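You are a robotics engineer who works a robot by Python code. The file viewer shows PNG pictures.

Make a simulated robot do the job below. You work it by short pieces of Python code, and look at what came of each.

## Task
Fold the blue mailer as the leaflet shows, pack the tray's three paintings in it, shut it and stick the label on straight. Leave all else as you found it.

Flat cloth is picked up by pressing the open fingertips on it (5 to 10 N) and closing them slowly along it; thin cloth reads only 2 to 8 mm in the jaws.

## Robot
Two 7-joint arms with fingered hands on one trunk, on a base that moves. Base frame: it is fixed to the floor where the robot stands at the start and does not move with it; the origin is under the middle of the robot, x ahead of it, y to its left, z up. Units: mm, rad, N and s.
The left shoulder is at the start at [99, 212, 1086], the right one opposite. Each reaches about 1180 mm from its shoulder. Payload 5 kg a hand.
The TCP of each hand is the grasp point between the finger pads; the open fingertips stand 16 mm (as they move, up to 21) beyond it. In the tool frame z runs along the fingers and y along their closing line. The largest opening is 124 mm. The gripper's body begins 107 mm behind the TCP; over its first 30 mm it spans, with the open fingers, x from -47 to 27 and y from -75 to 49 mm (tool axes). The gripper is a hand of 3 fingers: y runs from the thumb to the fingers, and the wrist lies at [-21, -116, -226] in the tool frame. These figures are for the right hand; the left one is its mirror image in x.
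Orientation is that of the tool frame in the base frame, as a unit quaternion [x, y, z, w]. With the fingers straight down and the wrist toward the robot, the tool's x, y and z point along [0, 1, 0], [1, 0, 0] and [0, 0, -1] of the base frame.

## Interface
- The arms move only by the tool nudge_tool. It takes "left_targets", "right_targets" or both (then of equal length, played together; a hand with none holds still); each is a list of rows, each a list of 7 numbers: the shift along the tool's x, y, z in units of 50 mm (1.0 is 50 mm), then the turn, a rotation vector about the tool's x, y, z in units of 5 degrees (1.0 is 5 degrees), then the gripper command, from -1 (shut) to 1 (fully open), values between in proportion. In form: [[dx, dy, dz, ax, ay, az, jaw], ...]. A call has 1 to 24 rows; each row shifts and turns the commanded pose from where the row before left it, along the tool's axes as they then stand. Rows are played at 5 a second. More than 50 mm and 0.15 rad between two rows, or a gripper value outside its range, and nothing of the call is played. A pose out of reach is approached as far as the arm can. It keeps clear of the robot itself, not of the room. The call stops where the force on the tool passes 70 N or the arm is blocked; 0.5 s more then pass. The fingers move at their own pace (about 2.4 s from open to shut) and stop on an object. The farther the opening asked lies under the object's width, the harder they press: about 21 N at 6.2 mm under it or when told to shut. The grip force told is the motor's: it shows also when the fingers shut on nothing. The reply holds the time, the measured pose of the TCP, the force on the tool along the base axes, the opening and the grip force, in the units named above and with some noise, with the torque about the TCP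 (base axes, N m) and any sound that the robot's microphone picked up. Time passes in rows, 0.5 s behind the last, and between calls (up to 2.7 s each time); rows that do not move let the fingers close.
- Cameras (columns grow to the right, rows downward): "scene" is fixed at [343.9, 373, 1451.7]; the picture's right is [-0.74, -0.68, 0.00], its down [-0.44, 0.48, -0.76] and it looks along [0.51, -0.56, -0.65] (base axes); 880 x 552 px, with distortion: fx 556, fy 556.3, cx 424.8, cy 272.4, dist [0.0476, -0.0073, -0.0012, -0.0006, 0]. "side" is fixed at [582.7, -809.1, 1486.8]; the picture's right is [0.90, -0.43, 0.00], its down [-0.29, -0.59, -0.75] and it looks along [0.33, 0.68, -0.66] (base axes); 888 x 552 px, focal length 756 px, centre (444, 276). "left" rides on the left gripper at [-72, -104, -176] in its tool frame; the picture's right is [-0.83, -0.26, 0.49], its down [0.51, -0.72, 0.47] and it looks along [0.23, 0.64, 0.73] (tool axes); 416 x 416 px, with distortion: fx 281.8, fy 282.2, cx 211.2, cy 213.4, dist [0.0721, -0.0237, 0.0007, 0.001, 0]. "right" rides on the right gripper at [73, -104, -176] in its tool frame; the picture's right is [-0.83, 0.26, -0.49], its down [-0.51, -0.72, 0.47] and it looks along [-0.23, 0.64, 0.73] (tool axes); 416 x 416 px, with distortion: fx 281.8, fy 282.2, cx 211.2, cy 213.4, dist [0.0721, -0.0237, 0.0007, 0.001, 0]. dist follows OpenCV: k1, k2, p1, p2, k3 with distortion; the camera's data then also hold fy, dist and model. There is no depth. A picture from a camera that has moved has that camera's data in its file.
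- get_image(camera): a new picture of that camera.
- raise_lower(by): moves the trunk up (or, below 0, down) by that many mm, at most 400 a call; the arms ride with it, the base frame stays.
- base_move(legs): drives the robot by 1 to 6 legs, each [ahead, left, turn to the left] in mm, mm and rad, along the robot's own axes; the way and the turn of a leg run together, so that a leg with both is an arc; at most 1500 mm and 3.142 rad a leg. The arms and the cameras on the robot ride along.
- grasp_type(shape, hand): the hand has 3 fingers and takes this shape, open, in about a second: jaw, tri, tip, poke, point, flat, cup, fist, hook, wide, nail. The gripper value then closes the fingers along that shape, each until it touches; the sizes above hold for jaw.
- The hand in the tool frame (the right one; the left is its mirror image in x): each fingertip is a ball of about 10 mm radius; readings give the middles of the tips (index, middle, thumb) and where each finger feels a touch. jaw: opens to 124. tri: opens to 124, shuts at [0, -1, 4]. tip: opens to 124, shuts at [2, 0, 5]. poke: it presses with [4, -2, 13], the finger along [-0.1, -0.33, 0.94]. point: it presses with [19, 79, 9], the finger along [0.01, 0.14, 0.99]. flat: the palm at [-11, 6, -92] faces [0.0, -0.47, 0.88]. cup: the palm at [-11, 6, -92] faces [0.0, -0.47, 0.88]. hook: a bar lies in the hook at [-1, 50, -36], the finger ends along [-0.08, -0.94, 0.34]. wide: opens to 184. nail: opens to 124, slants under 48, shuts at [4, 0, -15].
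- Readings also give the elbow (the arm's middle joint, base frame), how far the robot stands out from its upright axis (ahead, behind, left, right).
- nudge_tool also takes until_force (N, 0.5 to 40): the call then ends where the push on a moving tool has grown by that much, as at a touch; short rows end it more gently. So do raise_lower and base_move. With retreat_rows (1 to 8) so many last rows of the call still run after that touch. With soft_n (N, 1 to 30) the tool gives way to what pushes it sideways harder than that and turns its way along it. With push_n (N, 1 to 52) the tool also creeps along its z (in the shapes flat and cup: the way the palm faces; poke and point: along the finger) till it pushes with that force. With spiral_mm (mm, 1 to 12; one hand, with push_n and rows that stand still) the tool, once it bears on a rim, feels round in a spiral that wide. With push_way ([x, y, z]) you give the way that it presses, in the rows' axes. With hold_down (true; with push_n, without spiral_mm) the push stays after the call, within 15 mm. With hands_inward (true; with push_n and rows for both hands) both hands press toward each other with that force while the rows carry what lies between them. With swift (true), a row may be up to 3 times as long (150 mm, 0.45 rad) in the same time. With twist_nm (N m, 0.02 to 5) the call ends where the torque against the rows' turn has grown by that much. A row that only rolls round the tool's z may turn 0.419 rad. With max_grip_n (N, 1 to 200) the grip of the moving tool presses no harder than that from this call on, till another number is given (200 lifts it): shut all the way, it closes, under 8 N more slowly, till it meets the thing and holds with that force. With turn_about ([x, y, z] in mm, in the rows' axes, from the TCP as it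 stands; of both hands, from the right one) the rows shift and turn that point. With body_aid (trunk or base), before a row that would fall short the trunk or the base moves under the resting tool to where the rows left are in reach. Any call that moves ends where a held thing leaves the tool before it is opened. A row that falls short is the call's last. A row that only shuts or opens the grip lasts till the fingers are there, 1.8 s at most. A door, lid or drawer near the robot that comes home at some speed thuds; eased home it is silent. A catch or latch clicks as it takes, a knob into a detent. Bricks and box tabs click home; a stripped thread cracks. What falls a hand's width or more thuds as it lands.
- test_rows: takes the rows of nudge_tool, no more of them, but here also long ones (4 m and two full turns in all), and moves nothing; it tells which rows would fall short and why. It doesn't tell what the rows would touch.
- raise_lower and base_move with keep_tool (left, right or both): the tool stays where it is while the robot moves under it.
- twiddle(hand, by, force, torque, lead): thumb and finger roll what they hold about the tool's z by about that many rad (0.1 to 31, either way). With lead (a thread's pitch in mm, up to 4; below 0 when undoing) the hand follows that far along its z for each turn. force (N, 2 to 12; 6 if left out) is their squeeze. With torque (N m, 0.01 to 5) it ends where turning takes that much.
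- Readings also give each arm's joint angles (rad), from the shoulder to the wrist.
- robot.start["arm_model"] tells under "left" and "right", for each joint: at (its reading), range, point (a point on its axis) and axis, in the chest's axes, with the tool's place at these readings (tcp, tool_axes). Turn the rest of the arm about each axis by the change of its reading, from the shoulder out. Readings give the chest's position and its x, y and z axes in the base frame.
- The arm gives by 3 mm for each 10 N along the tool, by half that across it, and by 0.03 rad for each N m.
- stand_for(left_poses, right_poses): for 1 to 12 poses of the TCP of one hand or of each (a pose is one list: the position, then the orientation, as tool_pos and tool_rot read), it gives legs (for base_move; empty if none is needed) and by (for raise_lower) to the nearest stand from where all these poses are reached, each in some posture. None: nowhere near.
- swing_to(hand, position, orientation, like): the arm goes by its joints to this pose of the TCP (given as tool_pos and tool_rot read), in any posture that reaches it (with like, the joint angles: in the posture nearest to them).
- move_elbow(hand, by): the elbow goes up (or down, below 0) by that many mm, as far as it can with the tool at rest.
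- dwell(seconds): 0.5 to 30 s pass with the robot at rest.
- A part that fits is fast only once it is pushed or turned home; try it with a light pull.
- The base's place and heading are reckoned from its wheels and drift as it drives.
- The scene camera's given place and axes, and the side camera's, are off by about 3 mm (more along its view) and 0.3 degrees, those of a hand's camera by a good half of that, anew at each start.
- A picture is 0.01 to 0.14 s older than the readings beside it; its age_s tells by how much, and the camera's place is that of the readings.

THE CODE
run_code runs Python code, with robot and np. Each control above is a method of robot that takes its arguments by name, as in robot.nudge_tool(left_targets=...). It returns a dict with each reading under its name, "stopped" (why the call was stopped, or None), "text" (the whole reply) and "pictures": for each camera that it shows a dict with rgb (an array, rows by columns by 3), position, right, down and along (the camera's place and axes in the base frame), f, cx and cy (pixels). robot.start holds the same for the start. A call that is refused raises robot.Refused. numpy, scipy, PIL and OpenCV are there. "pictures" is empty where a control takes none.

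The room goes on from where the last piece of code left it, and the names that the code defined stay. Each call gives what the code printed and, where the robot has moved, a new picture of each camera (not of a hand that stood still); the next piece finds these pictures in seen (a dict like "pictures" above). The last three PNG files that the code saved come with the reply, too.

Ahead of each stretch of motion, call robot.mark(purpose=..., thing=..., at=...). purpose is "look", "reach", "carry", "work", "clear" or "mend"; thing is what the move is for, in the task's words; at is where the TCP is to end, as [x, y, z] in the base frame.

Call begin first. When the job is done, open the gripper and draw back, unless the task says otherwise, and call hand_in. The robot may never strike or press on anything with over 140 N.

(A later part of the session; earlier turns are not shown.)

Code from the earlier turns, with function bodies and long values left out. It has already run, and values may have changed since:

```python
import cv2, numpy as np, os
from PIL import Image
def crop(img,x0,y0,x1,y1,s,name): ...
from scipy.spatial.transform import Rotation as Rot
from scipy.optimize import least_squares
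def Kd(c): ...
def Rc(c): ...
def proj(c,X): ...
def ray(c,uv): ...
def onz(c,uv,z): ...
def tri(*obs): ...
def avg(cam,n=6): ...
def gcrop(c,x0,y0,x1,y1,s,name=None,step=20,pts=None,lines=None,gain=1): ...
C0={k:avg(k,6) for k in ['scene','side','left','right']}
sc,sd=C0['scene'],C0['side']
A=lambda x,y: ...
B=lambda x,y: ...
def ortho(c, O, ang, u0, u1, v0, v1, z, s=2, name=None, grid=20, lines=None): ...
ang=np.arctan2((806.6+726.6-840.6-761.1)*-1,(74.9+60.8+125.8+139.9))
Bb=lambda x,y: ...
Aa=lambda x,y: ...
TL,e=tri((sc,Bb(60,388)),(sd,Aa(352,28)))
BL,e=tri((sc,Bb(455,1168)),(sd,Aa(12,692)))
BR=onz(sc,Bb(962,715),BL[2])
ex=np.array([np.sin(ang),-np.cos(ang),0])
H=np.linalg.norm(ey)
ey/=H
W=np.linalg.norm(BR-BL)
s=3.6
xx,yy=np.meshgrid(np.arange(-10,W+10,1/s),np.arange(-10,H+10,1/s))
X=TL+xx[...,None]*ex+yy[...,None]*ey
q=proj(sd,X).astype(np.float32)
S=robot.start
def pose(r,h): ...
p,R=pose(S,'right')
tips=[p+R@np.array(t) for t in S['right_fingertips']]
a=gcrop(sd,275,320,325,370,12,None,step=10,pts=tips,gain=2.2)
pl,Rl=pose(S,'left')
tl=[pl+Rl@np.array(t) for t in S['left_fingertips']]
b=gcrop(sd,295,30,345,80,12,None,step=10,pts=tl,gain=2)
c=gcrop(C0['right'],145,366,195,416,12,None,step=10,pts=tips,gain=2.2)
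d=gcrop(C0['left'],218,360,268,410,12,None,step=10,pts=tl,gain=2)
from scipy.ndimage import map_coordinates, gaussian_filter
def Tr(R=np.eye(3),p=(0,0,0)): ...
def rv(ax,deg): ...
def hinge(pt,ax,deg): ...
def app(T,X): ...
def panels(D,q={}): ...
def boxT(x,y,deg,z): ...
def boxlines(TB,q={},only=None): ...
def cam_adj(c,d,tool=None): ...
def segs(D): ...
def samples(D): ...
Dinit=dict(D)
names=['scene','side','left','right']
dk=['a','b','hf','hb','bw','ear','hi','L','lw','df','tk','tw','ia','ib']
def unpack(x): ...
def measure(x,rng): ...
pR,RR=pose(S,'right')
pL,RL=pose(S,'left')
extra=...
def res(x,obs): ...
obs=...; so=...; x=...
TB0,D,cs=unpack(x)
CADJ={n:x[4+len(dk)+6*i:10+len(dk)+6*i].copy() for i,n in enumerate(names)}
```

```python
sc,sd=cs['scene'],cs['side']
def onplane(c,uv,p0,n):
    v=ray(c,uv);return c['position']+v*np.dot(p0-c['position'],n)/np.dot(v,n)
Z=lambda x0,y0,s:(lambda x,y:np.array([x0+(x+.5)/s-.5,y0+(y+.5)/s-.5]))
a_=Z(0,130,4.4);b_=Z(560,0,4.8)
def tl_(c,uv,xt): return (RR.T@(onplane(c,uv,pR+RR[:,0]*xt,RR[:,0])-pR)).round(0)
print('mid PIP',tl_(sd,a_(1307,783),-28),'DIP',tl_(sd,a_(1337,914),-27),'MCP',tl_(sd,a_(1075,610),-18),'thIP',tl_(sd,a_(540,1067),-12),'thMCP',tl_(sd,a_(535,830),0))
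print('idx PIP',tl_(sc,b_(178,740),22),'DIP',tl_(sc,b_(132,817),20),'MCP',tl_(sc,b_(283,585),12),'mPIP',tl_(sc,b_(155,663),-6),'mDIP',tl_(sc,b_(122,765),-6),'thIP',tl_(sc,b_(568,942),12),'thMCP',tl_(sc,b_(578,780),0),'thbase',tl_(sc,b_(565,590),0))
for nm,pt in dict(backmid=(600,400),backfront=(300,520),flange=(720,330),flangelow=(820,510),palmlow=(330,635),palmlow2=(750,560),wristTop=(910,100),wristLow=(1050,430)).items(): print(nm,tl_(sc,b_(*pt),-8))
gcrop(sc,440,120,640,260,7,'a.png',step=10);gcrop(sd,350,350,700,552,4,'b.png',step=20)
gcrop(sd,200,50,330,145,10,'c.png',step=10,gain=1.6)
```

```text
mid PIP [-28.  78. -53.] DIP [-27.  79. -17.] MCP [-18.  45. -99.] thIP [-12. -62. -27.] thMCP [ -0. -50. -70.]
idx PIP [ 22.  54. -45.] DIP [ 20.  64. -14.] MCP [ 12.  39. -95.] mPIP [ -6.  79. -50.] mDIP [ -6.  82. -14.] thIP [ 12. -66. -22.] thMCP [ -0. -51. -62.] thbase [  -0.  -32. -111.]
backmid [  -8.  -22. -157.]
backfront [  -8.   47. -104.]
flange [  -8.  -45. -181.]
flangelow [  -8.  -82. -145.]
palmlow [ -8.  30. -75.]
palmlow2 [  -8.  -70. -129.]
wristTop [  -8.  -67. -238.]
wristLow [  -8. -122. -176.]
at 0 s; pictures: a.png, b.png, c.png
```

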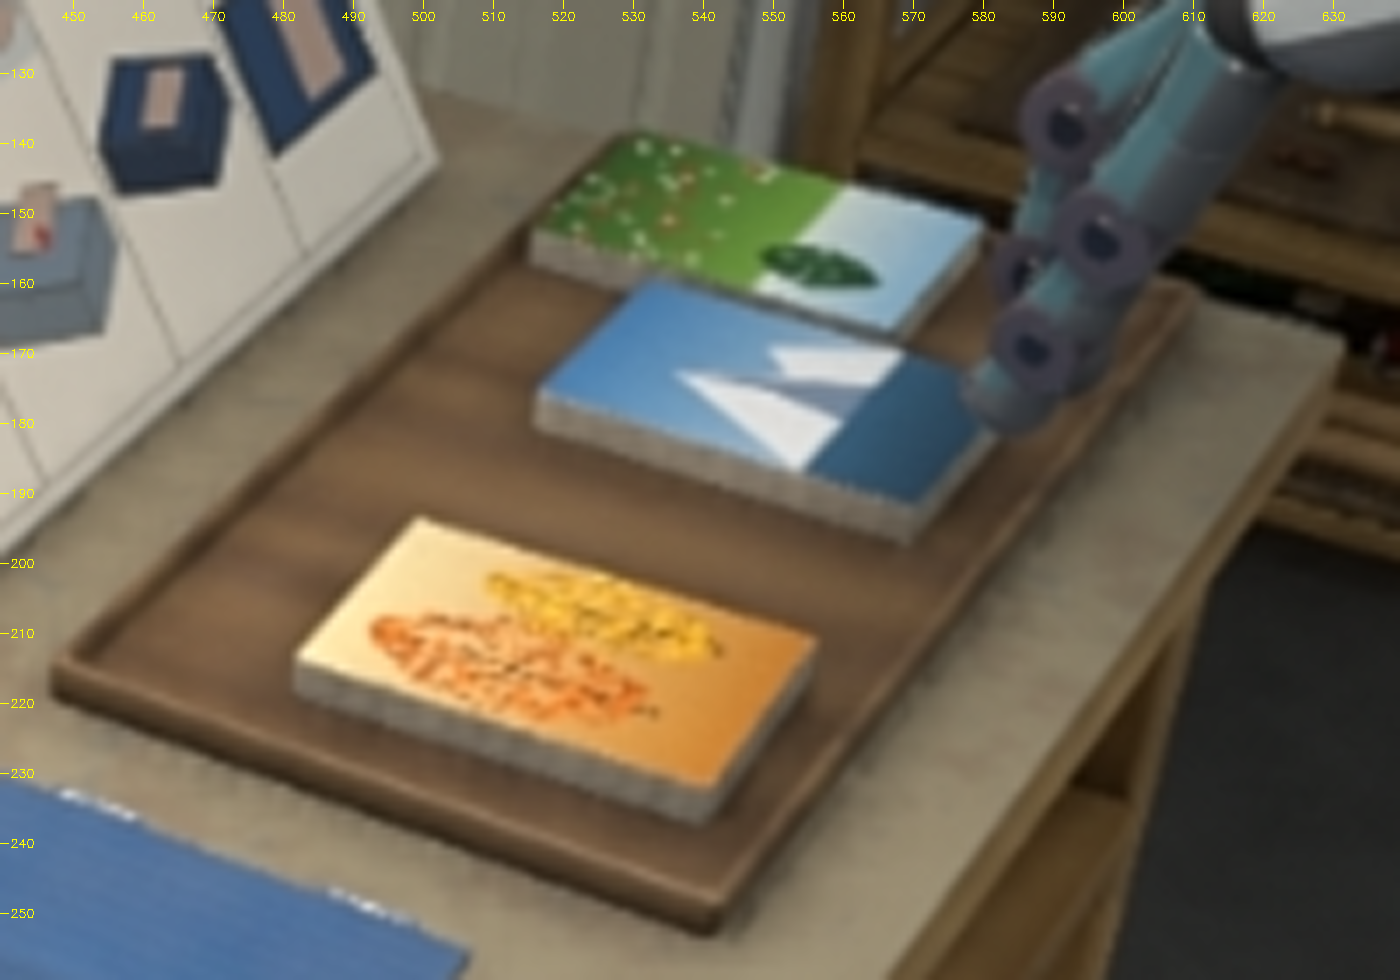

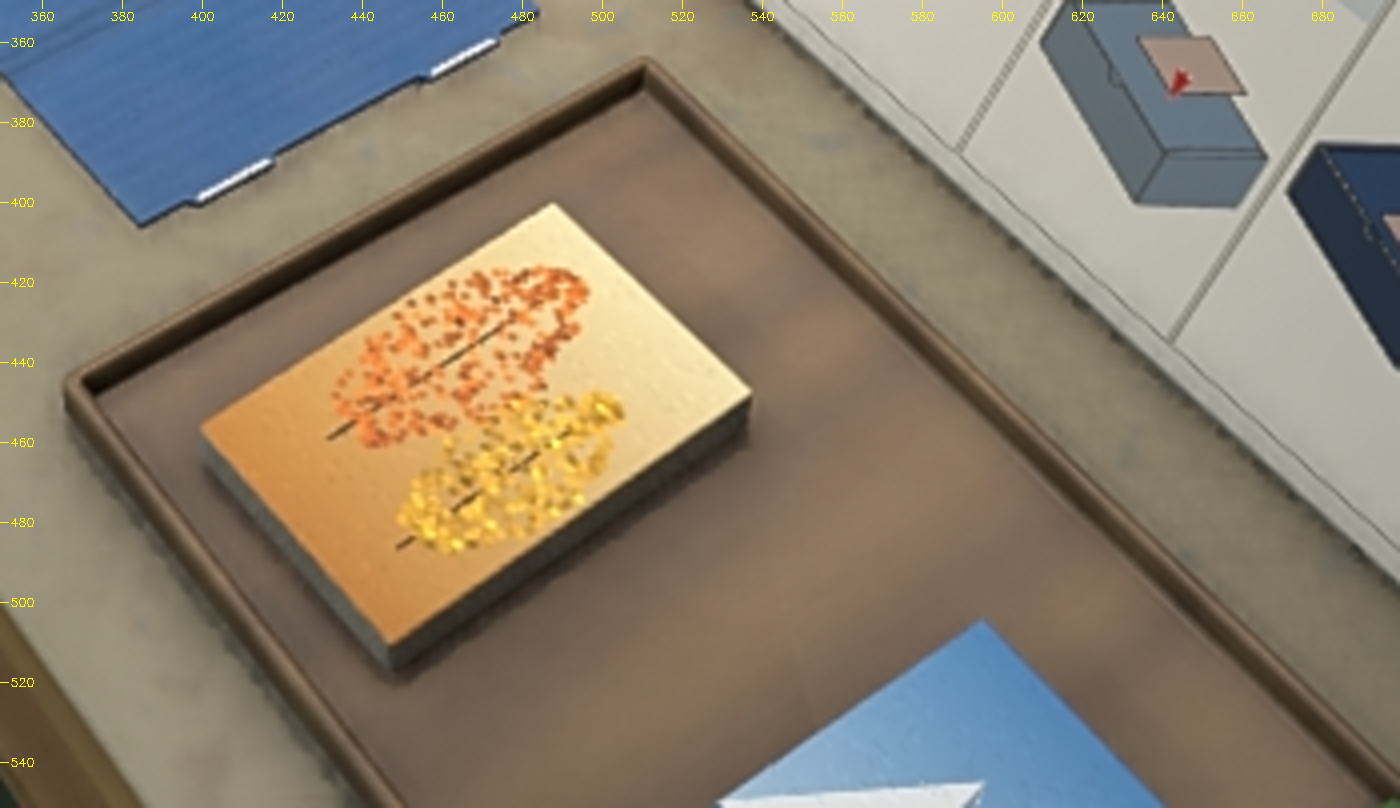

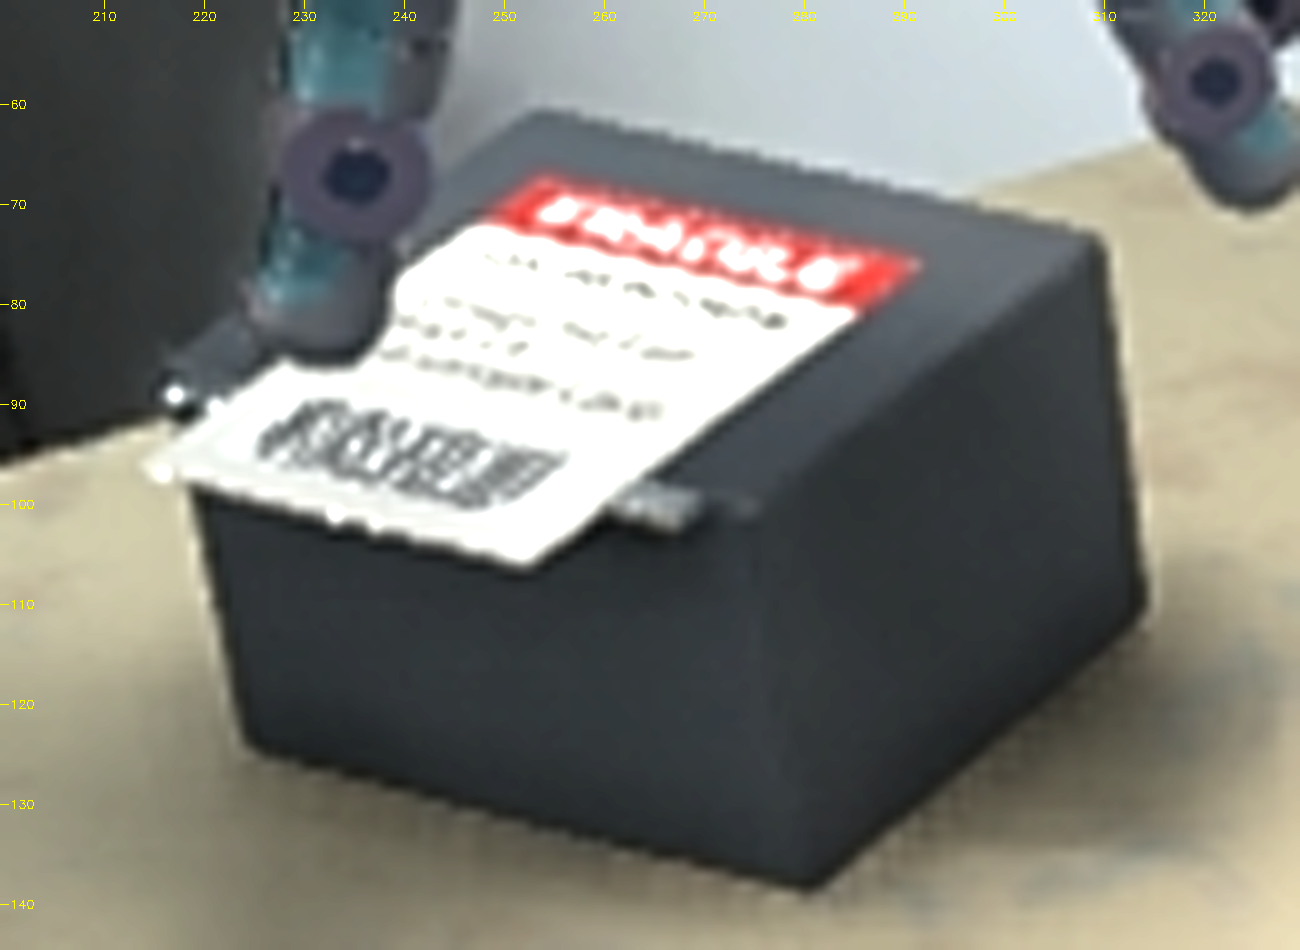

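```python
a_=Z(440,120,7);b_=Z(350,350,4);c_=Z(200,50,10)
TBi=np.linalg.inv(TB0)
for nm,(p1,p2) in dict(p1a=((293,657),(554,202)),p1b=((419,515),(753,392)),p1c=((820,640),(391,646)),p1d=((707,788),(200,427)),p2a=((534,393),(985,618)),trayB=((52,660),(648,57)),trayF=((712,905),(66,378))).items():
    X,e=tri((sc,a_(*p1)),(sd,b_(*p2)));print(nm,X.round(1),app(TBi,X).round(1),e)
zt=843
for nm,p1 in dict(p2a=(534,393),p2b=(648,277),p2d=(912,506),p3a=(529,227),p3b=(630,128),p3c=(992,217),p3d=(888,337)).items():
    X=onz(sc,a_(*p1),zt);print(nm,X.round(1),app(TBi,X).round(1))
l_=Z(0,0,2.5)
X,e=tri((sd,c_(540,108)),(cs['left'],l_(229,940)));print('disp corner',X.round(1),app(TBi,X).round(1),e)
X,e=tri((sd,c_(535,175)),(cs['left'],l_(282,928)));print('label corner',X.round(1),app(TBi,X).round(1),e)
zd=X[2]
for nm,p1 in dict(l1=(535,175),l2=(921,262),l3=(527,565),l4=(143,464),d1=(540,108),d2=(1105,235),d3=(758,510),d4=(165,355)).items():
    X=onz(sd,c_(*p1),zd);print(nm,X.round(1),app(TBi,X).round(1))
for nm,p1 in dict(b3=(812,893),b2=(1150,608),b4=(245,745)).items():
    X=onz(sd,c_(*p1),820);print(nm,X.round(1),app(TBi,X).round(1))
# table edges
for c,uv in((sc,(404,489)),(sc,(538,297)),(sd,(376,46)),(sd,(500,133)),(sd,(93,133)),(sc,(631,168))):
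    X=onz(c,uv,820);print('table',X.round(0),app(TBi,X).round(0))
print('leaflet',app(TBi,TL).round(),app(TBi,BL).round())
```

```text
p1a [ 859.4 -349.8  837.2] [  20.2 -326.6   15.4] [array([-0.1, -0.1]), array([-0.1,  0.1])]
p1b [ 875.7 -428.6  838.6] [  22.7 -406.9   16.8] [array([-0., -0.]), array([-0.1,  0.1])]
p1c [ 758.4 -454.2  837.4] [ -97.2 -412.1   15.6] [array([-0.3, -0.2]), array([-0.6,  0.6])]
p1d [ 742.4 -376.   837.3] [ -99.6 -332.3   15.5] [array([-0., -0.]), array([-0.1,  0.1])]
p2a [ 893.1 -509.   836.4] [  26.1 -489.1   14.6] [array([-0.2, -0.1]), array([-0.3,  0.3])]
trayB [ 912.  -310.   831.7] [  78.8 -296.4   10. ] [array([-0.1, -0.1]), array([-0.1,  0.1])]
trayF [ 717.8 -342.6  831. ] [-118.1 -295.2    9.3] [array([-0.2, -0.1]), array([-0.3,  0.3])]
p2a [ 886.5 -499.2  843. ] [  21.3 -478.3   21.3]
p2b [ 900.9 -579.3  843. ] [  21.7 -559.8   21.3]
p2d [ 771.1 -521.3  843. ] [ -96.2 -480.4   21.3]
p3a [ 946.6 -580.3  843. ] [  66.6 -568.5   21.3]
p3b [ 961.1 -656.8  843. ] [  67.8 -646.4   21.3]
p3c [ 842.2 -684.1  843. ] [ -54.  -652.9   21.3]
p3d [ 826.6 -597.9  843. ] [ -54.6 -565.4   21.3]
disp corner [824.1 470.2 892.1] [125.8 487.4  70.4] [array([-0.3,  0.2]), array([-0.2, -0.6])]
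label corner [815.3 436.2 896.4] [111.3 455.4  74.7] [array([ 0., -0.]), array([0., 0.])]
l1 [815.3 436.2 896.4] [111.3 455.4  74.7]
l2 [866.1 375.9 896.4] [151.  387.3  74.7]
l3 [777.9 300.7 896.4] [ 51.3 328.3  74.7]
l4 [730.2 360.4 896.4] [ 14.5 395.3  74.7]
d1 [822.9 461.5 896.4] [123.2 479.1  74.7]
d2 [897.6 372.3 896.4] [181.4 378.4  74.7]
d3 [816.4 302.7 896.4] [ 89.5 323.7  74.7]
d4 [742.1 396.8 896.4] [ 32.4 429.1  74.7]
b3 [817.4 312.3 820. ] [ 92.2 333.   -1.7]
b2 [900.  381.5 820. ] [185.4 387.   -1.7]
b4 [742.4 402.3 820. ] [ 33.7 434.5  -1.7]
table [587. 143. 820.] [-164.  206.   -2.]
table [ 657. -244.  820.] [-162. -188.   -2.]
table [1099.  585.  820.] [417. 553.  -2.]
table [1162.  171.  820.] [408. 135.  -2.]
table [533. 467. 820.] [-161.  534.   -2.]
table [ 740. -728.  820.] [-162. -679.   -2.]
leaflet [ 273. -204.  266.] [ 124. -206.    4.]
at 0 s; pictures: none, as the robot has not moved
```

```python
from scipy.spatial.transform import Slerp
from scipy.interpolate import PchipInterpolator, CubicSpline
AM=S['arm_model']; last=dict(S)
T0=TB0.copy(); T0[2,3]=820.; T0i=np.linalg.inv(T0)     # table frame: u away, v left, w up
R00=np.array([[0,1,0],[1,0,0],[0,0,-1.]])
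def ori(yaw=0,tilt=0,roll=0): return rv((0,0,1),yaw)@R00@rv((0,1,0),roll)@rv((1,0,0),-tilt)
def at(pt,R,off=(0,0,0)): return Tr(R,np.array(pt,float)-R@np.array(off,float))
def meas(h,r=None):
    r=r or last; return T0i@Tr(Rot.from_quat(r[h+'_tool_rot']).as_matrix(),r[h+'_tool_pos'])
def chestT(r=None):
    r=r or last; A=np.array(r['chest axes']).T;u,s,vt=np.linalg.svd(A); return T0i@Tr(u@vt,r['chest position'])
def fk(h,q,C=None):
    m=AM[h];T=chestT() if C is None else C;pts=[];axs=[]
    for i in range(7):
        pts.append(app(T,m['point'][i]));axs.append(T[:3,:3]@m['axis'][i])
        T=T@hinge(m['point'][i],m['axis'][i],np.degrees(q[i]-m['at'][i]))
    A=np.array(m['tool_axes']).T;u,s,vt=np.linalg.svd(A)
    return T@Tr(u@vt,m['tcp']),np.array(pts),np.array(axs)
def ik(h,T,q,C=None,it=30):
    q=np.array(q,float);lo,hi=np.array(AM[h]['range']).T
    for _ in range(it):
        F,pts,axs=fk(h,q,C);e=np.r_[(T[:3,3]-F[:3,3])/300,Rot.from_matrix(T[:3,:3]@F[:3,:3].T).as_rotvec()]
        if np.linalg.norm(e)<1e-4:break
        J=np.vstack([np.cross(axs,F[:3,3]-pts).T/300,axs.T])
        w=np.clip(np.minimum(q-lo,hi-q)/.3,.05,1);Jw=J*w
        q=np.clip(q+w*(Jw.T@np.linalg.solve(Jw@Jw.T+1e-4*np.eye(6),e))*min(1,.3/np.linalg.norm(e)),lo,hi)
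    return q,np.linalg.norm(e),pts
def simarm(h,path,q=None,every=4):
    q=np.array(last[h+'_joint angles']) if q is None else q
    for i,(T,j) in enumerate(path):
        q,e,pts=ik(h,T,q)
        if i%every==0 or i==len(path)-1 or e>.01: print(h,i,q.round(2),'err %.3f'%e,'elbow',pts[3].round(),'wrist',pts[5].round())
    return q
cmd={h:meas(h) for h in('left','right')}; jaw={'left':1.,'right':1.}
G=lambda mm:float(np.clip(mm/62-1,-1,1))
def spline(T_start,j_start,wps,step=32,dang=7.,n=None,off=(0,0,0),ease=True):
    """smooth path through waypoints [(T,jaw)], interpolating the tool point off"""
    Ts=[T_start]+[w[0] for w in wps];js=[j_start]
    for w in wps: js.append(js[-1] if w[1] is None else w[1])
    off=np.array(off,float);P=np.array([app(T,off) for T in Ts]);Rs=Rot.from_matrix([T[:3,:3] for T in Ts])
    d=[max(np.linalg.norm(P[i+1]-P[i])/step,np.linalg.norm(Ts[i+1][:3,3]-Ts[i][:3,3])/step,np.degrees((Rs[i].inv()*Rs[i+1]).magnitude())/dang,abs(js[i+1]-js[i])/.2,.05) for i in range(len(wps))]
    s=np.r_[0,np.cumsum(d)];L=s[-1];fp=PchipInterpolator(s,P);fr=Slerp(s,Rs)
    N=n or int(np.ceil(L+(1.5 if ease else 0)))
    while True:
        v=np.ones(N)
        if ease and N>=4: v[0]=.5;v[-1]=.35;v[-2]=.75
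        t=np.clip(np.cumsum(v)/v.sum()*L,0,L)
        out=[(at(fp(x),fr(x).as_matrix(),off),float(np.interp(x,s,js))) for x in t]
        r=np.array(torows(T_start,out))
        if np.linalg.norm(r[:,:3],axis=1).max()<.99 and np.linalg.norm(r[:,3:6],axis=1).max()<1.70: return out
        N+=1
def torows(T,path):
    rows=[]
    for T2,j in path:
        d=np.linalg.inv(T)@T2; rows.append([*map(float,d[:3,3]/50),*map(float,np.degrees(Rot.from_matrix(d[:3,:3]).as_rotvec())/5),float(j)]);T=T2
    return rows
def sp(h,wps,**k): return spline(cmd[h],jaw[h],wps,**k)
def report(r,hs=('left','right')):
    print('t',r.get('time'),'stopped:',r['stopped'],[l for l in r['text'].split('\n') if not any(l.startswith(k) for k in('left_','right_','time','trunk tr','robot x','stands','chest'))])
    for h in hs:
        M=meas(h,r);d=np.linalg.inv(cmd[h])@M
        print(' ',h,'tcp',M[:3,3].round(1),'off',(M[:3,3]-cmd[h][:3,3]).round(1),'%.1fdeg'%np.degrees(Rot.from_matrix(d[:3,:3]).magnitude()),'F',(T0i[:3,:3]@r[h+'_ft_force']).round(1),'open',r[h+'_grip_width'],r[h+'_grip_force'],'elbow',app(T0i,r[h+'_elbow']).round(),'q',r[h+'_joint angles'])
        print('     tips',[app(M,t).round(1).tolist() for t in r[h+'_fingertips']],{k:v for k,v in r.items() if k.startswith(h) and k[len(h)+1:] not in('tool_pos','tool_rot','ft_force','wrist_torque','grip_width','grip_force','shape','fingertips','joint angles','elbow')})
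LOG=[]
def go(left=None,right=None,quiet=False,**kw):
    global last
    P={h:list(p) for h,p in(('left',left),('right',right)) if p}
    N=max(len(p) for p in P.values())
    for p in P.values(): p+=[p[-1]]*(N-len(p))
    k=int(np.ceil(N/24));cuts=np.linspace(0,N,k+1).round().astype(int)
    for a,b in zip(cuts[:-1],cuts[1:]):
        r=robot.nudge_tool(**{h+'_targets':torows(cmd[h],p[a:b]) for h,p in P.items()},**kw);last=r;LOG.append(r)
        for h,p in P.items():
            cmd[h],jaw[h]=p[b-1]
            if r['stopped'] or 'push_n' in kw or 'soft_n' in kw: cmd[h]=meas(h)
        if r['stopped']: break
    if not quiet: report(r,P.keys())
    return r
def test(left=None,right=None):
    P={h:list(p) for h,p in(('left',left),('right',right)) if p};N=max(len(p) for p in P.values())
    for p in P.values(): p+=[p[-1]]*(N-len(p))
    idx=np.unique(np.linspace(0,N-1,min(N,24)).round().astype(int))
    print(robot.test_rows(**{h+'_targets':torows(cmd[h],[p[i] for i in idx]) for h,p in P.items()})['text'])
def mark(purpose,thing,T): robot.mark(purpose=purpose,thing=thing,at=[float(round(x)) for x in app(T0,T[:3,3])])
def fixcam(n,c):
    c=cam_adj(c,CADJ[n]); c['position']=app(T0i,c['position'])
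    for k in('right','down','along'): c[k]=T0i[:3,:3]@c[k]
    return c
def look(ns=('scene','side','left','right'),n=3): return {k:fixcam(k,avg(k,n)) for k in ns}
for h in cmd: print(h,cmd[h].round(2),fk(h,S[h+'_joint angles'])[0][:3,3].round(1))
print(chestT().round(2))
pr=sp('right',[(at((-20,-90,90),ori(75,5)),-1),(at((-12,-55,28),ori(80,5)),-1)])
pl=sp('left',[(at((-120,120,100),ori(0,20)),G(46)),(at((-125,65,35),ori(0,25)),G(46))])
print(len(pr),len(pl));simarm('right',pr);simarm('left',pl);test(pl,pr)
```

```text
left [[ 1.7000e-01  9.9000e-01  0.0000e+00  8.9050e+01]
 [ 9.9000e-01 -1.7000e-01  0.0000e+00  2.9525e+02]
 [ 0.0000e+00  0.0000e+00 -1.0000e+00  1.4190e+02]
 [ 0.0000e+00  0.0000e+00  0.0000e+00  1.0000e+00]] [ 89.9 297.  141.3]
right [[ 1.7000e-01  9.9000e-01  0.0000e+00 -2.4371e+02]
 [ 9.9000e-01 -1.7000e-01  0.0000e+00 -2.6504e+02]
 [ 0.0000e+00  0.0000e+00 -1.0000e+00  1.9430e+02]
 [ 0.0000e+00  0.0000e+00  0.0000e+00  1.0000e+00]] [-244.2 -263.2  194.5]
[[ 8.0000e-01  1.7000e-01  5.8000e-01 -6.8529e+02]
 [-1.4000e-01  9.9000e-01 -1.0000e-01  1.5214e+02]
 [-5.9000e-01  0.0000e+00  8.1000e-01  2.7700e+02]
 [ 0.0000e+00  0.0000e+00  0.0000e+00  1.0000e+00]]
16 13
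right 0 [ 1.52  1.18 -0.35  2.3  -1.89  1.72 -2.37] err 0.000 elbow [-612. -520.  169.] wrist [-347. -267.  419.]
right 4 [ 1.6   0.94 -0.47  2.06 -1.84  1.6  -2.85] err 0.000 elbow [-513. -476.  125.] wrist [-232. -271.  399.]
right 6 [ 2.02  1.07 -1.09  1.94 -1.57  1.21 -3.  ] err 0.061 elbow [-523. -502.  236.] wrist [-176. -267.  381.]
right 7 [ 1.59  1.23 -0.73  1.93 -1.51  1.08 -3.  ] err 0.768 elbow [-669. -537.  239.] wrist [-245. -420.  291.]
right 8 [ 1.14  0.87 -0.03  1.92 -1.76  1.54 -3.  ] err 0.929 elbow [-667. -523.  150.] wrist [-251. -428.  272.]
right 9 [ 0.95  1.12 -0.19  1.89 -1.49  1.3  -3.  ] err 1.357 elbow [-647. -415.  -52.] wrist [-269. -465.  173.]
right 10 [ 1.1   1.4  -0.6   1.86 -1.24  0.96 -3.  ] err 1.313 elbow [-631. -428.  -32.] wrist [-235. -435.  168.]
right 11 [ 0.76  1.18  0.08  1.84 -1.43  1.09 -3.  ] err 1.538 elbow [-709. -536.  214.] wrist [-269. -486.  222.]
right 12 [ 0.9   1.37 -0.54  1.77 -1.14  0.92 -3.  ] err 1.713 elbow [-650. -401.  -67.] wrist [-243. -472.   92.]
right 13 [ 0.87  0.89  0.1   1.86 -1.7   1.42 -3.  ] err 1.794 elbow [-736. -525.  155.] wrist [-294. -494.  161.]
right 14 [ 0.81  1.44 -0.55  1.82 -1.18  0.84 -3.  ] err 1.866 elbow [-702. -419.  -52.] wrist [-275. -462.   54.]
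right 15 [-1.15  1.9   2.37  1.97 -1.22  0.92 -3.  ] err 1.822 elbow [-629. -533.  260.] wrist [-313. -377.  528.]
left 0 [ 1.51  0.49 -0.27  1.89  0.56 -1.93  0.41] err 0.000 elbow [-251.  513.   20.] wrist [-46. 325. 365.]
left 4 [ 1.5   0.62 -0.55  2.3   0.54 -1.98  0.88] err 0.000 elbow [-266.  559.   31.] wrist [-210.  239.  332.]
left 8 [ 1.81  0.66 -1.13  2.42  0.44 -1.99  1.41] err 0.000 elbow [-220.  557.  126.] wrist [-302.  150.  278.]
left 12 [ 1.77  0.54 -1.36  2.36  0.15 -1.99  1.51] err 0.000 elbow [-210.  503.   92.] wrist [-325.   86.  190.]
right hand would fall short: row 7, 8, 9, 10, 11, 12, 13, 14, 15, 16 (row 7: joint 7 at its end (1 is at the shoulder); short by 12.0 mm and 0.052 rad; another posture of the arm reaches the last pose; with body_aid the robot looks for a place from which the rows are in reach)
left fingertips at the last pose, as now bent (base frame): [[716.0, 14.0, 882.0], [712.0, 38.0, 881.0], [586.0, 1.0, 823.0]]
right fingertips at the last pose, as now bent (base frame): [[772.0, -17.0, 851.0], [797.0, -15.0, 850.0], [781.0, -159.0, 840.0]]
at 0 s; pictures: scene, side
```

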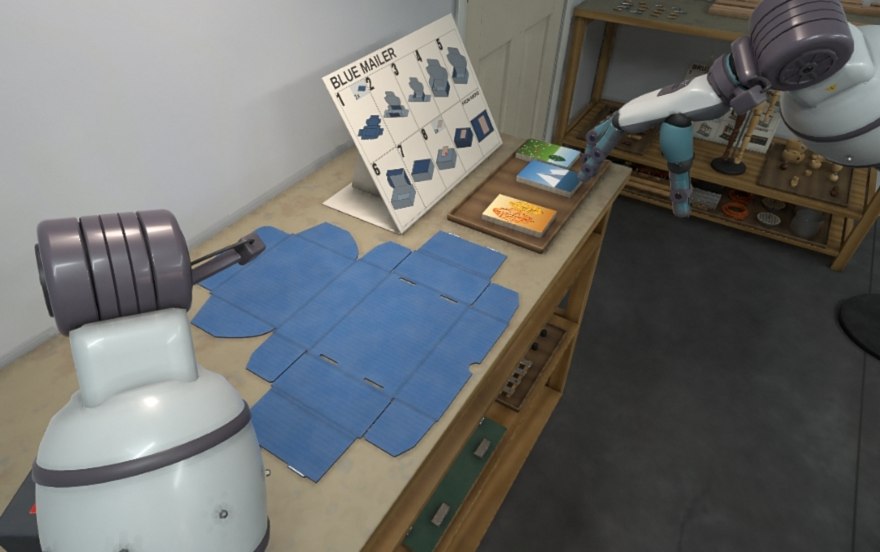

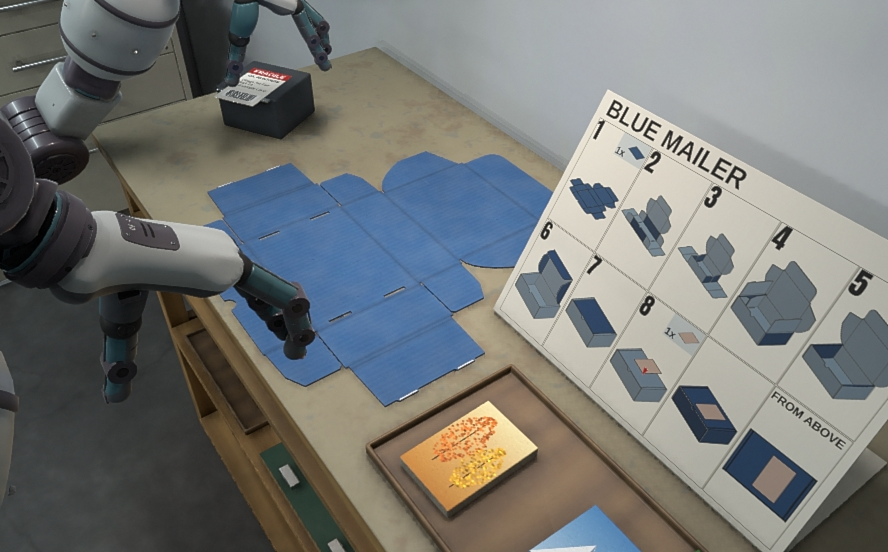

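```python
np.set_printoptions(suppress=True,linewidth=170)
def family(h,T,C,n=60,seed=0):
    rng=np.random.default_rng(seed);lo,hi=np.array(AM[h]['range']).T;out=[]
    for _ in range(n):
        q0=np.array([1.6,.7,-.6,1.8,0,0,0])+rng.normal(size=7)*[.4,.4,.6,.2,1.3,1.2,1.3]
        q,e,pts=ik(h,T,np.clip(q0,lo+.1,hi-.1),C,it=50)
        if e<1e-3: out.append((np.minimum(q-lo,hi-q).min(),q,pts[3]))
    return out
keys=[('right','hold',at((-12,-55,15),ori(80,5))),('right','ear',at((0,-170,50),ori(0,0,-35))),('right','ear2',at((0,-170,50),ori(0,0,35))),('right','wing',at((0,-240,10),ori(90,20))),('right','p3',at((10,-620,20),ori(90,0))),
('left','front',at((-125,65,15),ori(0,25))),('left','lid',at((255,112,10),ori(0,-10))),('left','wing',at((0,240,10),ori(-90,20))),('left','hold',at((0,45,15),ori(-80,5))),('left','label',at((35,360,75),ori(30,70)))]
Cnow=chestT()
def Cst(du,dv,dyaw):
    b=app(T0i,[3,0,0]); return Tr(p=(du,dv,0))@hinge(b,(0,0,1),dyaw)@Cnow
print(app(T0i,[3,0,0]))
for nm,C in(('now',Cnow),('centred',Cst(40,-165,9.86))):
    print(nm)
    for h,k,T in keys:
        F=family(h,T,C,30)
        for sg in(-1,1):
            f=[a for a in F if np.sign(a[1][5])==sg and -50<a[2][2]<450]
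            if f: b=max(f,key=lambda a:a[0]);print(' ',h,k,sg,len(f),'margin %.2f'%b[0],b[1].round(2),b[2].round())
            else: print(' ',h,k,sg,'none')
def q7(T): 
    M=T0@T; return [*map(float,M[:3,3]),*map(float,Rot.from_matrix(M[:3,:3]).as_quat())]
print(robot.stand_for(left_poses=[q7(T) for h,k,T in keys if h=='left'],right_poses=[q7(T) for h,k,T in keys if h=='right'])['text'])
```

```text
[-763.69141145  164.74822883 -820.        ]
now
  right hold -1 13 margin 0.79 [ 1.91  0.73 -1.21  1.56  1.88 -1.22 -0.85] [-394. -411.  168.]
  right hold 1 11 margin 0.76 [ 2.07  0.76 -1.45  1.56 -1.11  1.09  2.24] [-394. -421.  221.]
  right ear -1 11 margin 0.45 [ 2.3   0.72 -1.74  1.91  0.76 -1.56  0.86] [-380. -410.  298.]
  right ear 1 2 margin 0.00 [ 1.62  0.56 -0.86  1.91 -2.86  1.87 -2.82] [-388. -350.   55.]
  right ear2 -1 11 margin 0.76 [ 1.95  1.06 -1.32  1.75  1.62 -0.77  0.65] [-520. -498.  207.]
  right ear2 1 4 margin 0.51 [ 1.9   1.05 -1.26  1.75 -1.55  0.8  -2.49] [-520. -496.  196.]
  right wing -1 12 margin 0.47 [ 1.86  0.79 -1.12  1.12  2.26 -1.54 -1.46] [-421. -431.  161.]
  right wing 1 11 margin 0.64 [ 2.22  0.82 -1.8   1.12 -0.45  1.37  1.47] [-414. -440.  262.]
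  right p3 -1 none
  right p3 1 none
  left front -1 7 margin 0.10 [ 2.05  0.56 -1.68  2.35  0.31 -1.91  1.81] [-182.  505.  197.]
  left front 1 3 margin 0.00 [ 2.    0.56 -1.63  2.35 -2.86  1.92 -1.38] [-186.  507.  176.]
  left lid -1 19 margin 0.71 [ 2.11  0.37 -1.41  0.99  1.09 -1.3   0.82] [-159.  418.  230.]
  left lid 1 6 margin 0.66 [ 2.31  0.36 -1.83  0.99 -1.73  1.11 -2.26] [-158.  415.  303.]
  left wing -1 8 margin 0.77 [ 1.42  0.88 -0.62  1.7   1.89 -1.23 -0.9 ] [-329.  667.   60.]
  left wing 1 12 margin 0.82 [ 1.6   1.   -0.92  1.7  -1.09  1.08  2.17] [-324.  696.  122.]
  left hold -1 10 margin 0.80 [ 1.9   0.68 -1.23  1.72  1.55 -1.04 -0.28] [-213.  565.  160.]
  left hold 1 6 margin 0.20 [ 2.29  0.71 -1.77  1.72 -1.3   0.72  2.8 ] [-204.  571.  293.]
  left label -1 6 margin 0.37 [ 1.1   0.77 -0.78  2.15 -0.98 -1.59  1.3 ] [-397.  636.  -46.]
  left label 1 1 margin 0.37 [ 1.11  0.78 -0.8   2.15  2.17  1.6  -1.83] [-393.  639.  -41.]
centred
  right hold -1 8 margin 0.67 [ 1.88  0.81 -1.23  1.84  1.7  -1.07 -0.48] [-288. -534.  165.]
  right hold 1 5 margin 0.38 [ 2.12  0.84 -1.54  1.84 -1.29  0.89  2.62] [-284. -544.  237.]
  right ear -1 10 margin 0.32 [ 2.64  0.57 -2.13  2.06  1.01 -1.58  1.31] [-241. -443.  427.]
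  right ear 1 3 margin 0.01 [ 2.    0.67 -1.38  2.06 -2.52  1.99 -2.23] [-238. -481.  194.]
  right ear2 -1 10 margin 0.42 [ 2.37  1.17 -1.87  2.09  1.21 -0.6   1.32] [-413. -639.  291.]
  right ear2 1 2 margin 0.42 [ 2.35  1.18 -1.84  2.09 -1.93  0.61 -1.83] [-413. -639.  287.]
  right wing -1 7 margin 0.60 [ 1.43  0.89 -0.6   1.61  1.99 -1.41 -1.08] [-381. -570.   65.]
  right wing 1 10 margin 0.86 [ 1.84  1.07 -1.25  1.61 -0.82  1.15  1.88] [-380. -613.  184.]
  right p3 -1 13 margin 0.29 [ 1.97  1.13 -1.23  0.99  2.06 -1.72 -1.66] [-398. -630.  224.]
  right p3 1 11 margin 0.38 [ 2.2   1.15 -1.61  0.99 -0.91  1.63  1.42] [-399. -633.  262.]
  left front -1 none
  left front 1 none
  left lid -1 19 margin 0.77 [ 2.2   0.45 -1.59  1.15  1.26 -1.19  0.76] [-182.  389.  262.]
  left lid 1 8 margin 0.64 [ 2.28  0.44 -1.75  1.15 -1.77  1.11 -2.36] [-182.  386.  293.]
  left wing -1 7 margin 0.60 [ 1.43  0.89 -0.6   1.61  1.99 -1.41 -1.08] [-380.  571.   65.]
  left wing 1 10 margin 0.86 [ 1.84  1.07 -1.25  1.61 -0.82  1.15  1.88] [-379.  615.  184.]
  left hold -1 8 margin 0.71 [ 1.89  0.77 -1.23  1.8   1.7  -1.07 -0.48] [-277.  523.  163.]
  left hold 1 5 margin 0.38 [ 2.13  0.81 -1.55  1.8  -1.29  0.89  2.62] [-272.  533.  239.]
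  left label -1 7 margin 0.33 [ 0.93  0.85 -0.58  2.18 -0.92 -1.31  1.39] [-502.  559.  -41.]
  left label 1 1 margin 0.33 [ 1.01  0.92 -0.69  2.18  2.25  1.38 -1.69] [-488.  579.  -11.]
legs: [[300.0, -75.0, 0.0], [0.0, 0.0, 0.262]]
by: 200.0
at 0 s; pictures: scene, side
```

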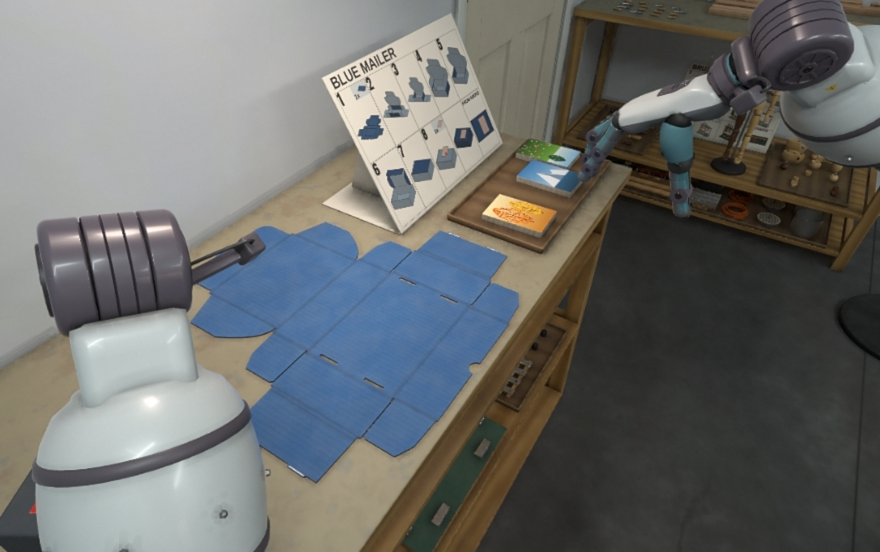

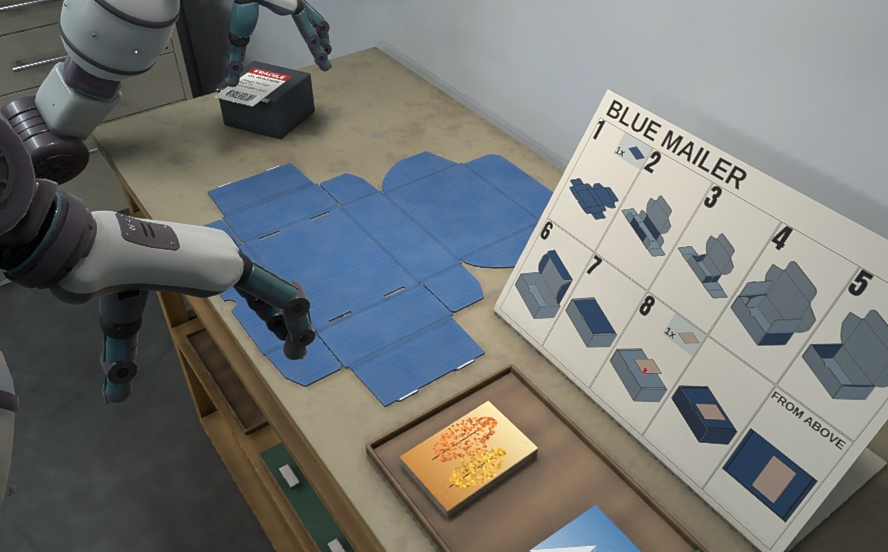

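```python
def caps(h,tips=None,cam=True):
    """capsules (a,b,r) in the tool frame; tips: index, middle, thumb of that hand"""
    m=np.array([-1,1,1]) if h=='left' else np.ones(3)
    t=np.array(tips,float)*m if tips is not None else np.array([[9,71,4],[-16,72,5],[0,-72,2.]])
    C=[]
    def chain(base,tip,L,dd,sg,rs):
        base=np.array(base,float);dip=tip-L[2]*np.array(dd)/np.linalg.norm(dd);v=dip-base;d=min(np.linalg.norm(v),L[0]+L[1]-.01);v/=np.linalg.norm(v)
        a=(L[0]**2-L[1]**2+d*d)/(2*d);hh=np.sqrt(max(L[0]**2-a*a,0));nn=np.array([0,v[2],-v[1]])*sg
        pip=base+a*v+hh*nn;C.extend([(base,pip,rs[0]),(pip,dip,rs[1]),(dip,tip,rs[2])])
    sl=lambda y:np.interp(abs(y),[10,35,71,105],[-.45,-.35,.1,.5])
    k=1.0 if t[0][2]>-5 or abs(t[0][1])>50 else None
    chain([12,39,-93],t[0],(51,32,20),[0,sl(t[0][1]) if k else -1,1],1,(12,12,10.5))
    chain([-16,45,-99],t[1],(57,36,22),[0,sl(t[1][1])-.3 if k else -1,1],1,(12,12,10.5))
    chain([0,-32,-111],t[2],(50,43,27),[0,-np.interp(abs(t[2][1]),[10,71,105],[-.45,.3,.7]) if k else 1,1],-1,(21,14,12))
    for xx in(-19,10): C.append((np.array([xx,32,-94.]),np.array([xx,-50,-148.]),19))
    C.append((np.array([-21,-66,-160.]),np.array([-21,-75,-172.]),42))
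    C.append((np.array([-21,-116,-226.]),np.array([-21,-117,-227.]),72))
    if cam: C+= [(np.array([76,-112,-186.]),np.array([78,-118,-193.]),21),(np.array([76,-112,-186.]),np.array([0,-75,-170.]),10)]
    return [(a*m,b*m,r) for a,b,r in C]
def spheres(h,T,tips=None):
    P=[];Rr=[];ID=[]
    for i,(a,b,r) in enumerate(caps(h,tips)):
        n=max(2,int(np.linalg.norm(b-a)/6)+1)
        for s in np.linspace(0,1,n):P.append(a+(b-a)*s);Rr.append(r);ID.append(i)
    return app(T,np.array(P)),np.array(Rr),np.array(ID)
PN='i1 i2 i3 m1 m2 m3 t1 t2 t3 palm palm flange wrist cam bracket'.split()
def polydist(X,T,P):
    L=app(np.linalg.inv(T),X);q=L[:,:2];A=P[:,:2];B=np.roll(A,-1,0);E=B-A
    t=np.clip(((q[:,None]-A)*E).sum(-1)/(E*E).sum(-1),0,1);d=np.linalg.norm(q[:,None]-A-t[...,None]*E,axis=-1).min(1)
    c=((A[:,1]>q[:,None,1])!=(B[:,1]>q[:,None,1]))&(q[:,None,0]<A[:,0]+(q[:,None,1]-A[:,1])*E[:,0]/np.where(E[:,1]==0,1e-9,E[:,1]))
    d[c.sum(1)%2==1]=0;return np.hypot(d,L[:,2])
def plate(o,e1,e2):
    o,e1,e2=map(lambda v:np.array(v,float),(o,e1,e2));a,b=np.linalg.norm(e1),np.linalg.norm(e2);x_=e1/a;y_=e2-x_*np.dot(e2,x_);y_/=np.linalg.norm(y_)
    return Tr(np.c_[x_,y_,np.cross(x_,y_)],o),np.array([[0,0,0],[a,0,0],[a,b,0],[0,b,0.]])
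ROOM={'table':plate((-162,-680,0),(572,0,0),(0,1220,0)),'leaflet':plate((124,-205,4),(149,0,264),(0,-423,0)),'tray':plate((-120,-294,12),(200,0,0),(0,-380,0)),
      'paint':plate((-100,-326,18),(170,0,0),(0,-330,0)),'disp':plate((90,326,76),(93,57,0),(-58,100,0)),'dispside':plate((90,326,0),(93,57,0),(0,0,76)),'dispfront':plate((90,326,0),(-58,103,0),(0,0,76)),'label':plate((51,328,76),(100,59,0),(-38,67,0)),'wall':plate((410,-700,0),(0,1400,0),(0,0,900))}
TB=Tr(p=(0,0,1.))
def clear(h,T,tips=None,q={},lim=12,TBx=None,skip=()):
    X,r,ID=spheres(h,T,tips);out={}
    items=[(n,(TB if TBx is None else TBx)@Tp,P,1) for n,(Tp,P) in panels(D,q).items()]+[(n,Tp,P,0) for n,(Tp,P) in ROOM.items()]
    for n,Tp,P,th in items:
        if n in skip: continue
        d=polydist(X,Tp,P)-r-th;i=d.argmin()
        if d[i]<lim: out[n]=(PN[ID[i]],round(float(d[i]),1))
    return out
def handgap(TL_,TR_,tl=None,tr=None):
    A,ra,ia=spheres('left',TL_,tl);B,rb,ib=spheres('right',TR_,tr);d=np.linalg.norm(A[:,None]-B[None],axis=-1)-ra[:,None]-rb[None]
    i,j=np.unravel_index(d.argmin(),d.shape);return PN[ia[i]],PN[ib[j]],round(float(d.min()))
def best(h,T,ew,sg=-1):
    F=[a for a in family(h,T,chestT(),50) if np.sign(a[1][5])==sg];return min(F,key=lambda a:abs(a[2][2]-ew)-150*min(a[0],.4))
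TR1=at((-25,-70,105),ori(85,0));bR=best('right',TR1,190);print(bR)
TL1=at((-125,75,80),ori(0,15));bL=best('left',TL1,220);print(bL)
for h,b in(('right',bR),('left',bL)):
    q0=np.array(last[h+'_joint angles'])
    for s in np.linspace(0,1,9):
        T,pts,_=fk(h,q0+(b[1]-q0)*s);print(h,T[:3,3].round(),pts[3].round(),clear(h,T,lim=50))
print(handgap(TL1,TR1))
```

```text
(np.float64(0.5958057959747076), array([ 2.0319158 ,  0.71242664, -1.1762432 ,  1.55484553,  1.91204339, -1.4113242 , -0.82847292]), array([-380.04501118, -407.80004728,  213.93822082]))
(np.float64(0.10552431836565956), array([ 2.08360634,  0.59651809, -1.44591414,  2.33774146,  0.63492169, -1.90160568,  1.69245409]), array([-184.83668285,  522.8550984 ,  220.62089916]))
right [-244. -263.  195.] [-626. -524.  177.] {}
right [-233. -110.  234.] [-595. -516.  168.] {}
right [-226.  -27.  360.] [-563. -506.  163.] {}
right [-161.  -46.  492.] [-530. -494.  162.] {}
right [ -32. -124.  535.] [-498. -480.  166.] {}
right [  99. -183.  452.] [-466. -464.  172.] {}
right [ 154. -179.  292.] [-436. -447.  183.] {}
right [ 100. -125.  151.] [-407. -428.  197.] {}
right [-25. -70. 105.] [-380. -408.  214.] {}
left [ 90. 297. 141.] [-246.  507.   25.] {}
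left [ 72. 241. 164.] [-231.  506.   49.] {}
left [ 49. 190. 176.] [-219.  506.   74.] {}
left [ 21. 147. 178.] [-209.  507.   99.] {}
left [ -8. 112. 171.] [-200.  508.  123.] {}
left [-39.  87. 156.] [-194.  510.  148.] {}
left [-69.  73. 134.] [-189.  514.  172.] {}
left [-98.  69. 108.] [-186.  518.  197.] {}
left [-125.   75.   80.] [-185.  523.  221.] {}
('i3', 'i3', 49)
at 0 s; pictures: none, as the robot has not moved
```

```python
def swing(h,T,like=None):
    global last
    a=q7(T);kw=dict(hand=h,position=a[:3],orientation=a[3:])
    if like is not None: kw['like']=[float(v) for v in like]
    r=robot.swing_to(**kw);last=r;LOG.append(r);cmd[h]=T.copy() if not r['stopped'] else meas(h);report(r,[h]);return r
def shape(h,s):
    global last
    r=robot.grasp_type(shape=s,hand=h);last=r;LOG.append(r);jaw[h]=1.;report(r,[h]);return r
mark('reach','blue mailer floor, to hold it down',at((-12,-60,16),ori(85,0)))
try: swing('right',TR1,bR[1])
except robot.Refused as e: print('refused',e)
```

```text
t 6.4 stopped: None []
  right tcp [-24.9 -69.  104.7] off [ 0.1  1.  -0.3] 0.4deg F [-0.2 -0.1  0.5] open 123.9 0.1 elbow [-379. -407.  200.] q [1.991, 0.7, -1.114, 1.56, 1.873, -1.44, -0.812]
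     tips [[-28.0, 2.4, 100.4], [-2.5, 1.1, 99.8], [-32.2, -141.2, 102.4]] {}
at 6 s; pictures: scene, right, side
```

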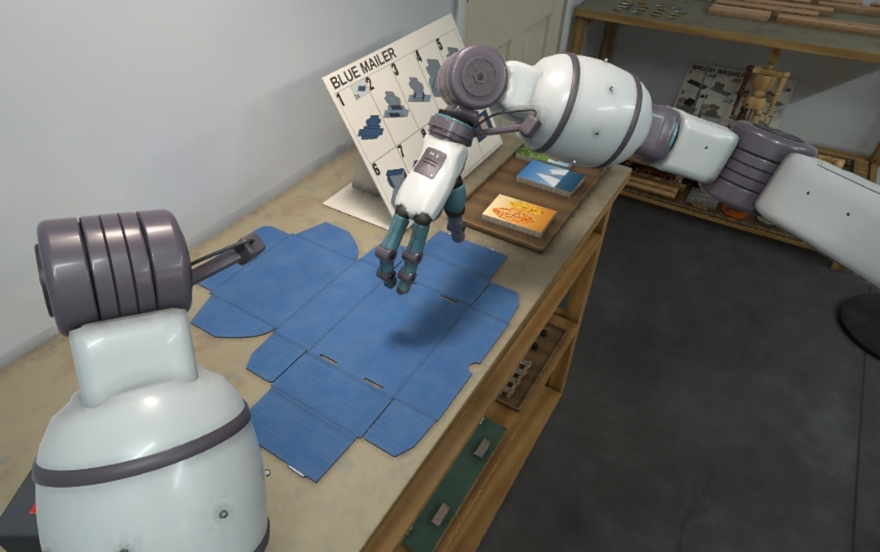

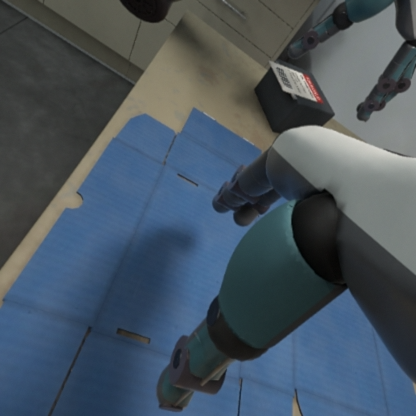

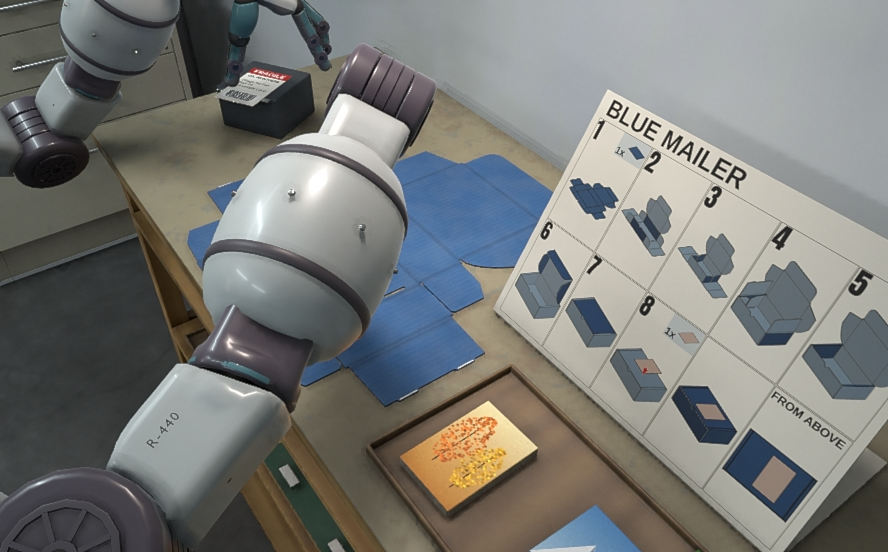

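```python
Cr=look(['right'],4)['right']; Cr1=Cr
TH=at((-8,-62,17),ori(85,0))
go(right=sp('right',[(at((-12,-63,50),ori(85,0)),-.5),(at((-8,-62,24),ori(85,0)),-.95)]))
r=go(right=sp('right',[(at((-8,-62,11),ori(85,0)),-.95)],step=1.3,ease=False),until_force=5)
shape('left','nail')
mark('reach','front wall of the blue mailer, its edge',at((-125,65,25),ori(0,15)))
swing('left',TL1,bL[1])
```

```text
t 9.3 stopped: None ["right joints allow a turn about the tool's z of: [3.665, -2.269]"]
  right tcp [ -7.3 -61.3  24.4] off [0.7 0.7 0.4] 0.3deg F [ 0.6 -0.   0.4] open 6.6 13.0 elbow [-376. -392.  164.] q [1.904, 0.672, -1.147, 1.515, 1.813, -1.367, -0.881]
     tips [[-14.3, -48.5, 19.3], [8.7, -49.7, 20.7], [-8.9, -71.7, 21.2]] {"right joints allow a turn about the tool's z of": [3.665, -2.269]}
t 11.3 stopped: stopped in row 7 (right hand): the force on the tool changed by as much as was asked; the commanded pose now lies on the row's line, as far along as the tool got ["right joints allow a turn about the tool's z of: [3.665, -2.269]", "stopped in row 7 (right hand): the force on the tool changed by as much as was asked; the commanded pose now lies on the row's line, as far along as the tool got"]
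  right tcp [ -7.4 -61.4  19.5] off [0. 0. 0.] 0.0deg F [-0.2 -0.2  0.4] open 1.9 0.0 elbow [-380. -395.  160.] q [1.899, 0.67, -1.147, 1.518, 1.808, -1.363, -0.883]
     tips [[-15.3, -49.9, 14.8], [7.9, -51.7, 14.5], [-8.4, -73.9, 15.9]] {'right_touch': [None, None, [4.0, -17.1, 16.9]], "right joints allow a turn about the tool's z of": [3.665, -2.269]}
t 12.2 stopped: None []
  left tcp [ 89.  295.4 142. ] off [-0.1  0.1  0.1] 0.0deg F [-0.3  0.1  0.4] open 116.4 0.1 elbow [-244.  505.   28.] q [1.529, 0.48, -0.244, 1.822, 0.553, -1.922, 0.353]
     tips [[159.3, 282.5, 138.6], [88.0, 308.9, 192.2], [18.9, 307.2, 140.0]] {}
t 15.6 stopped: None []
  left tcp [-124.9   75.    78.8] off [ 0.1  0.  -1.2] 0.4deg F [0.3 0.  0.2] open 116.4 0.1 elbow [-185.  521.  210.] q [2.07, 0.597, -1.431, 2.344, 0.623, -1.911, 1.677]
     tips [[-55.0, 73.9, 94.3], [-143.7, 87.0, 132.2], [-193.0, 75.3, 58.2]] {}
at 16 s; pictures: scene, right, left, side
```

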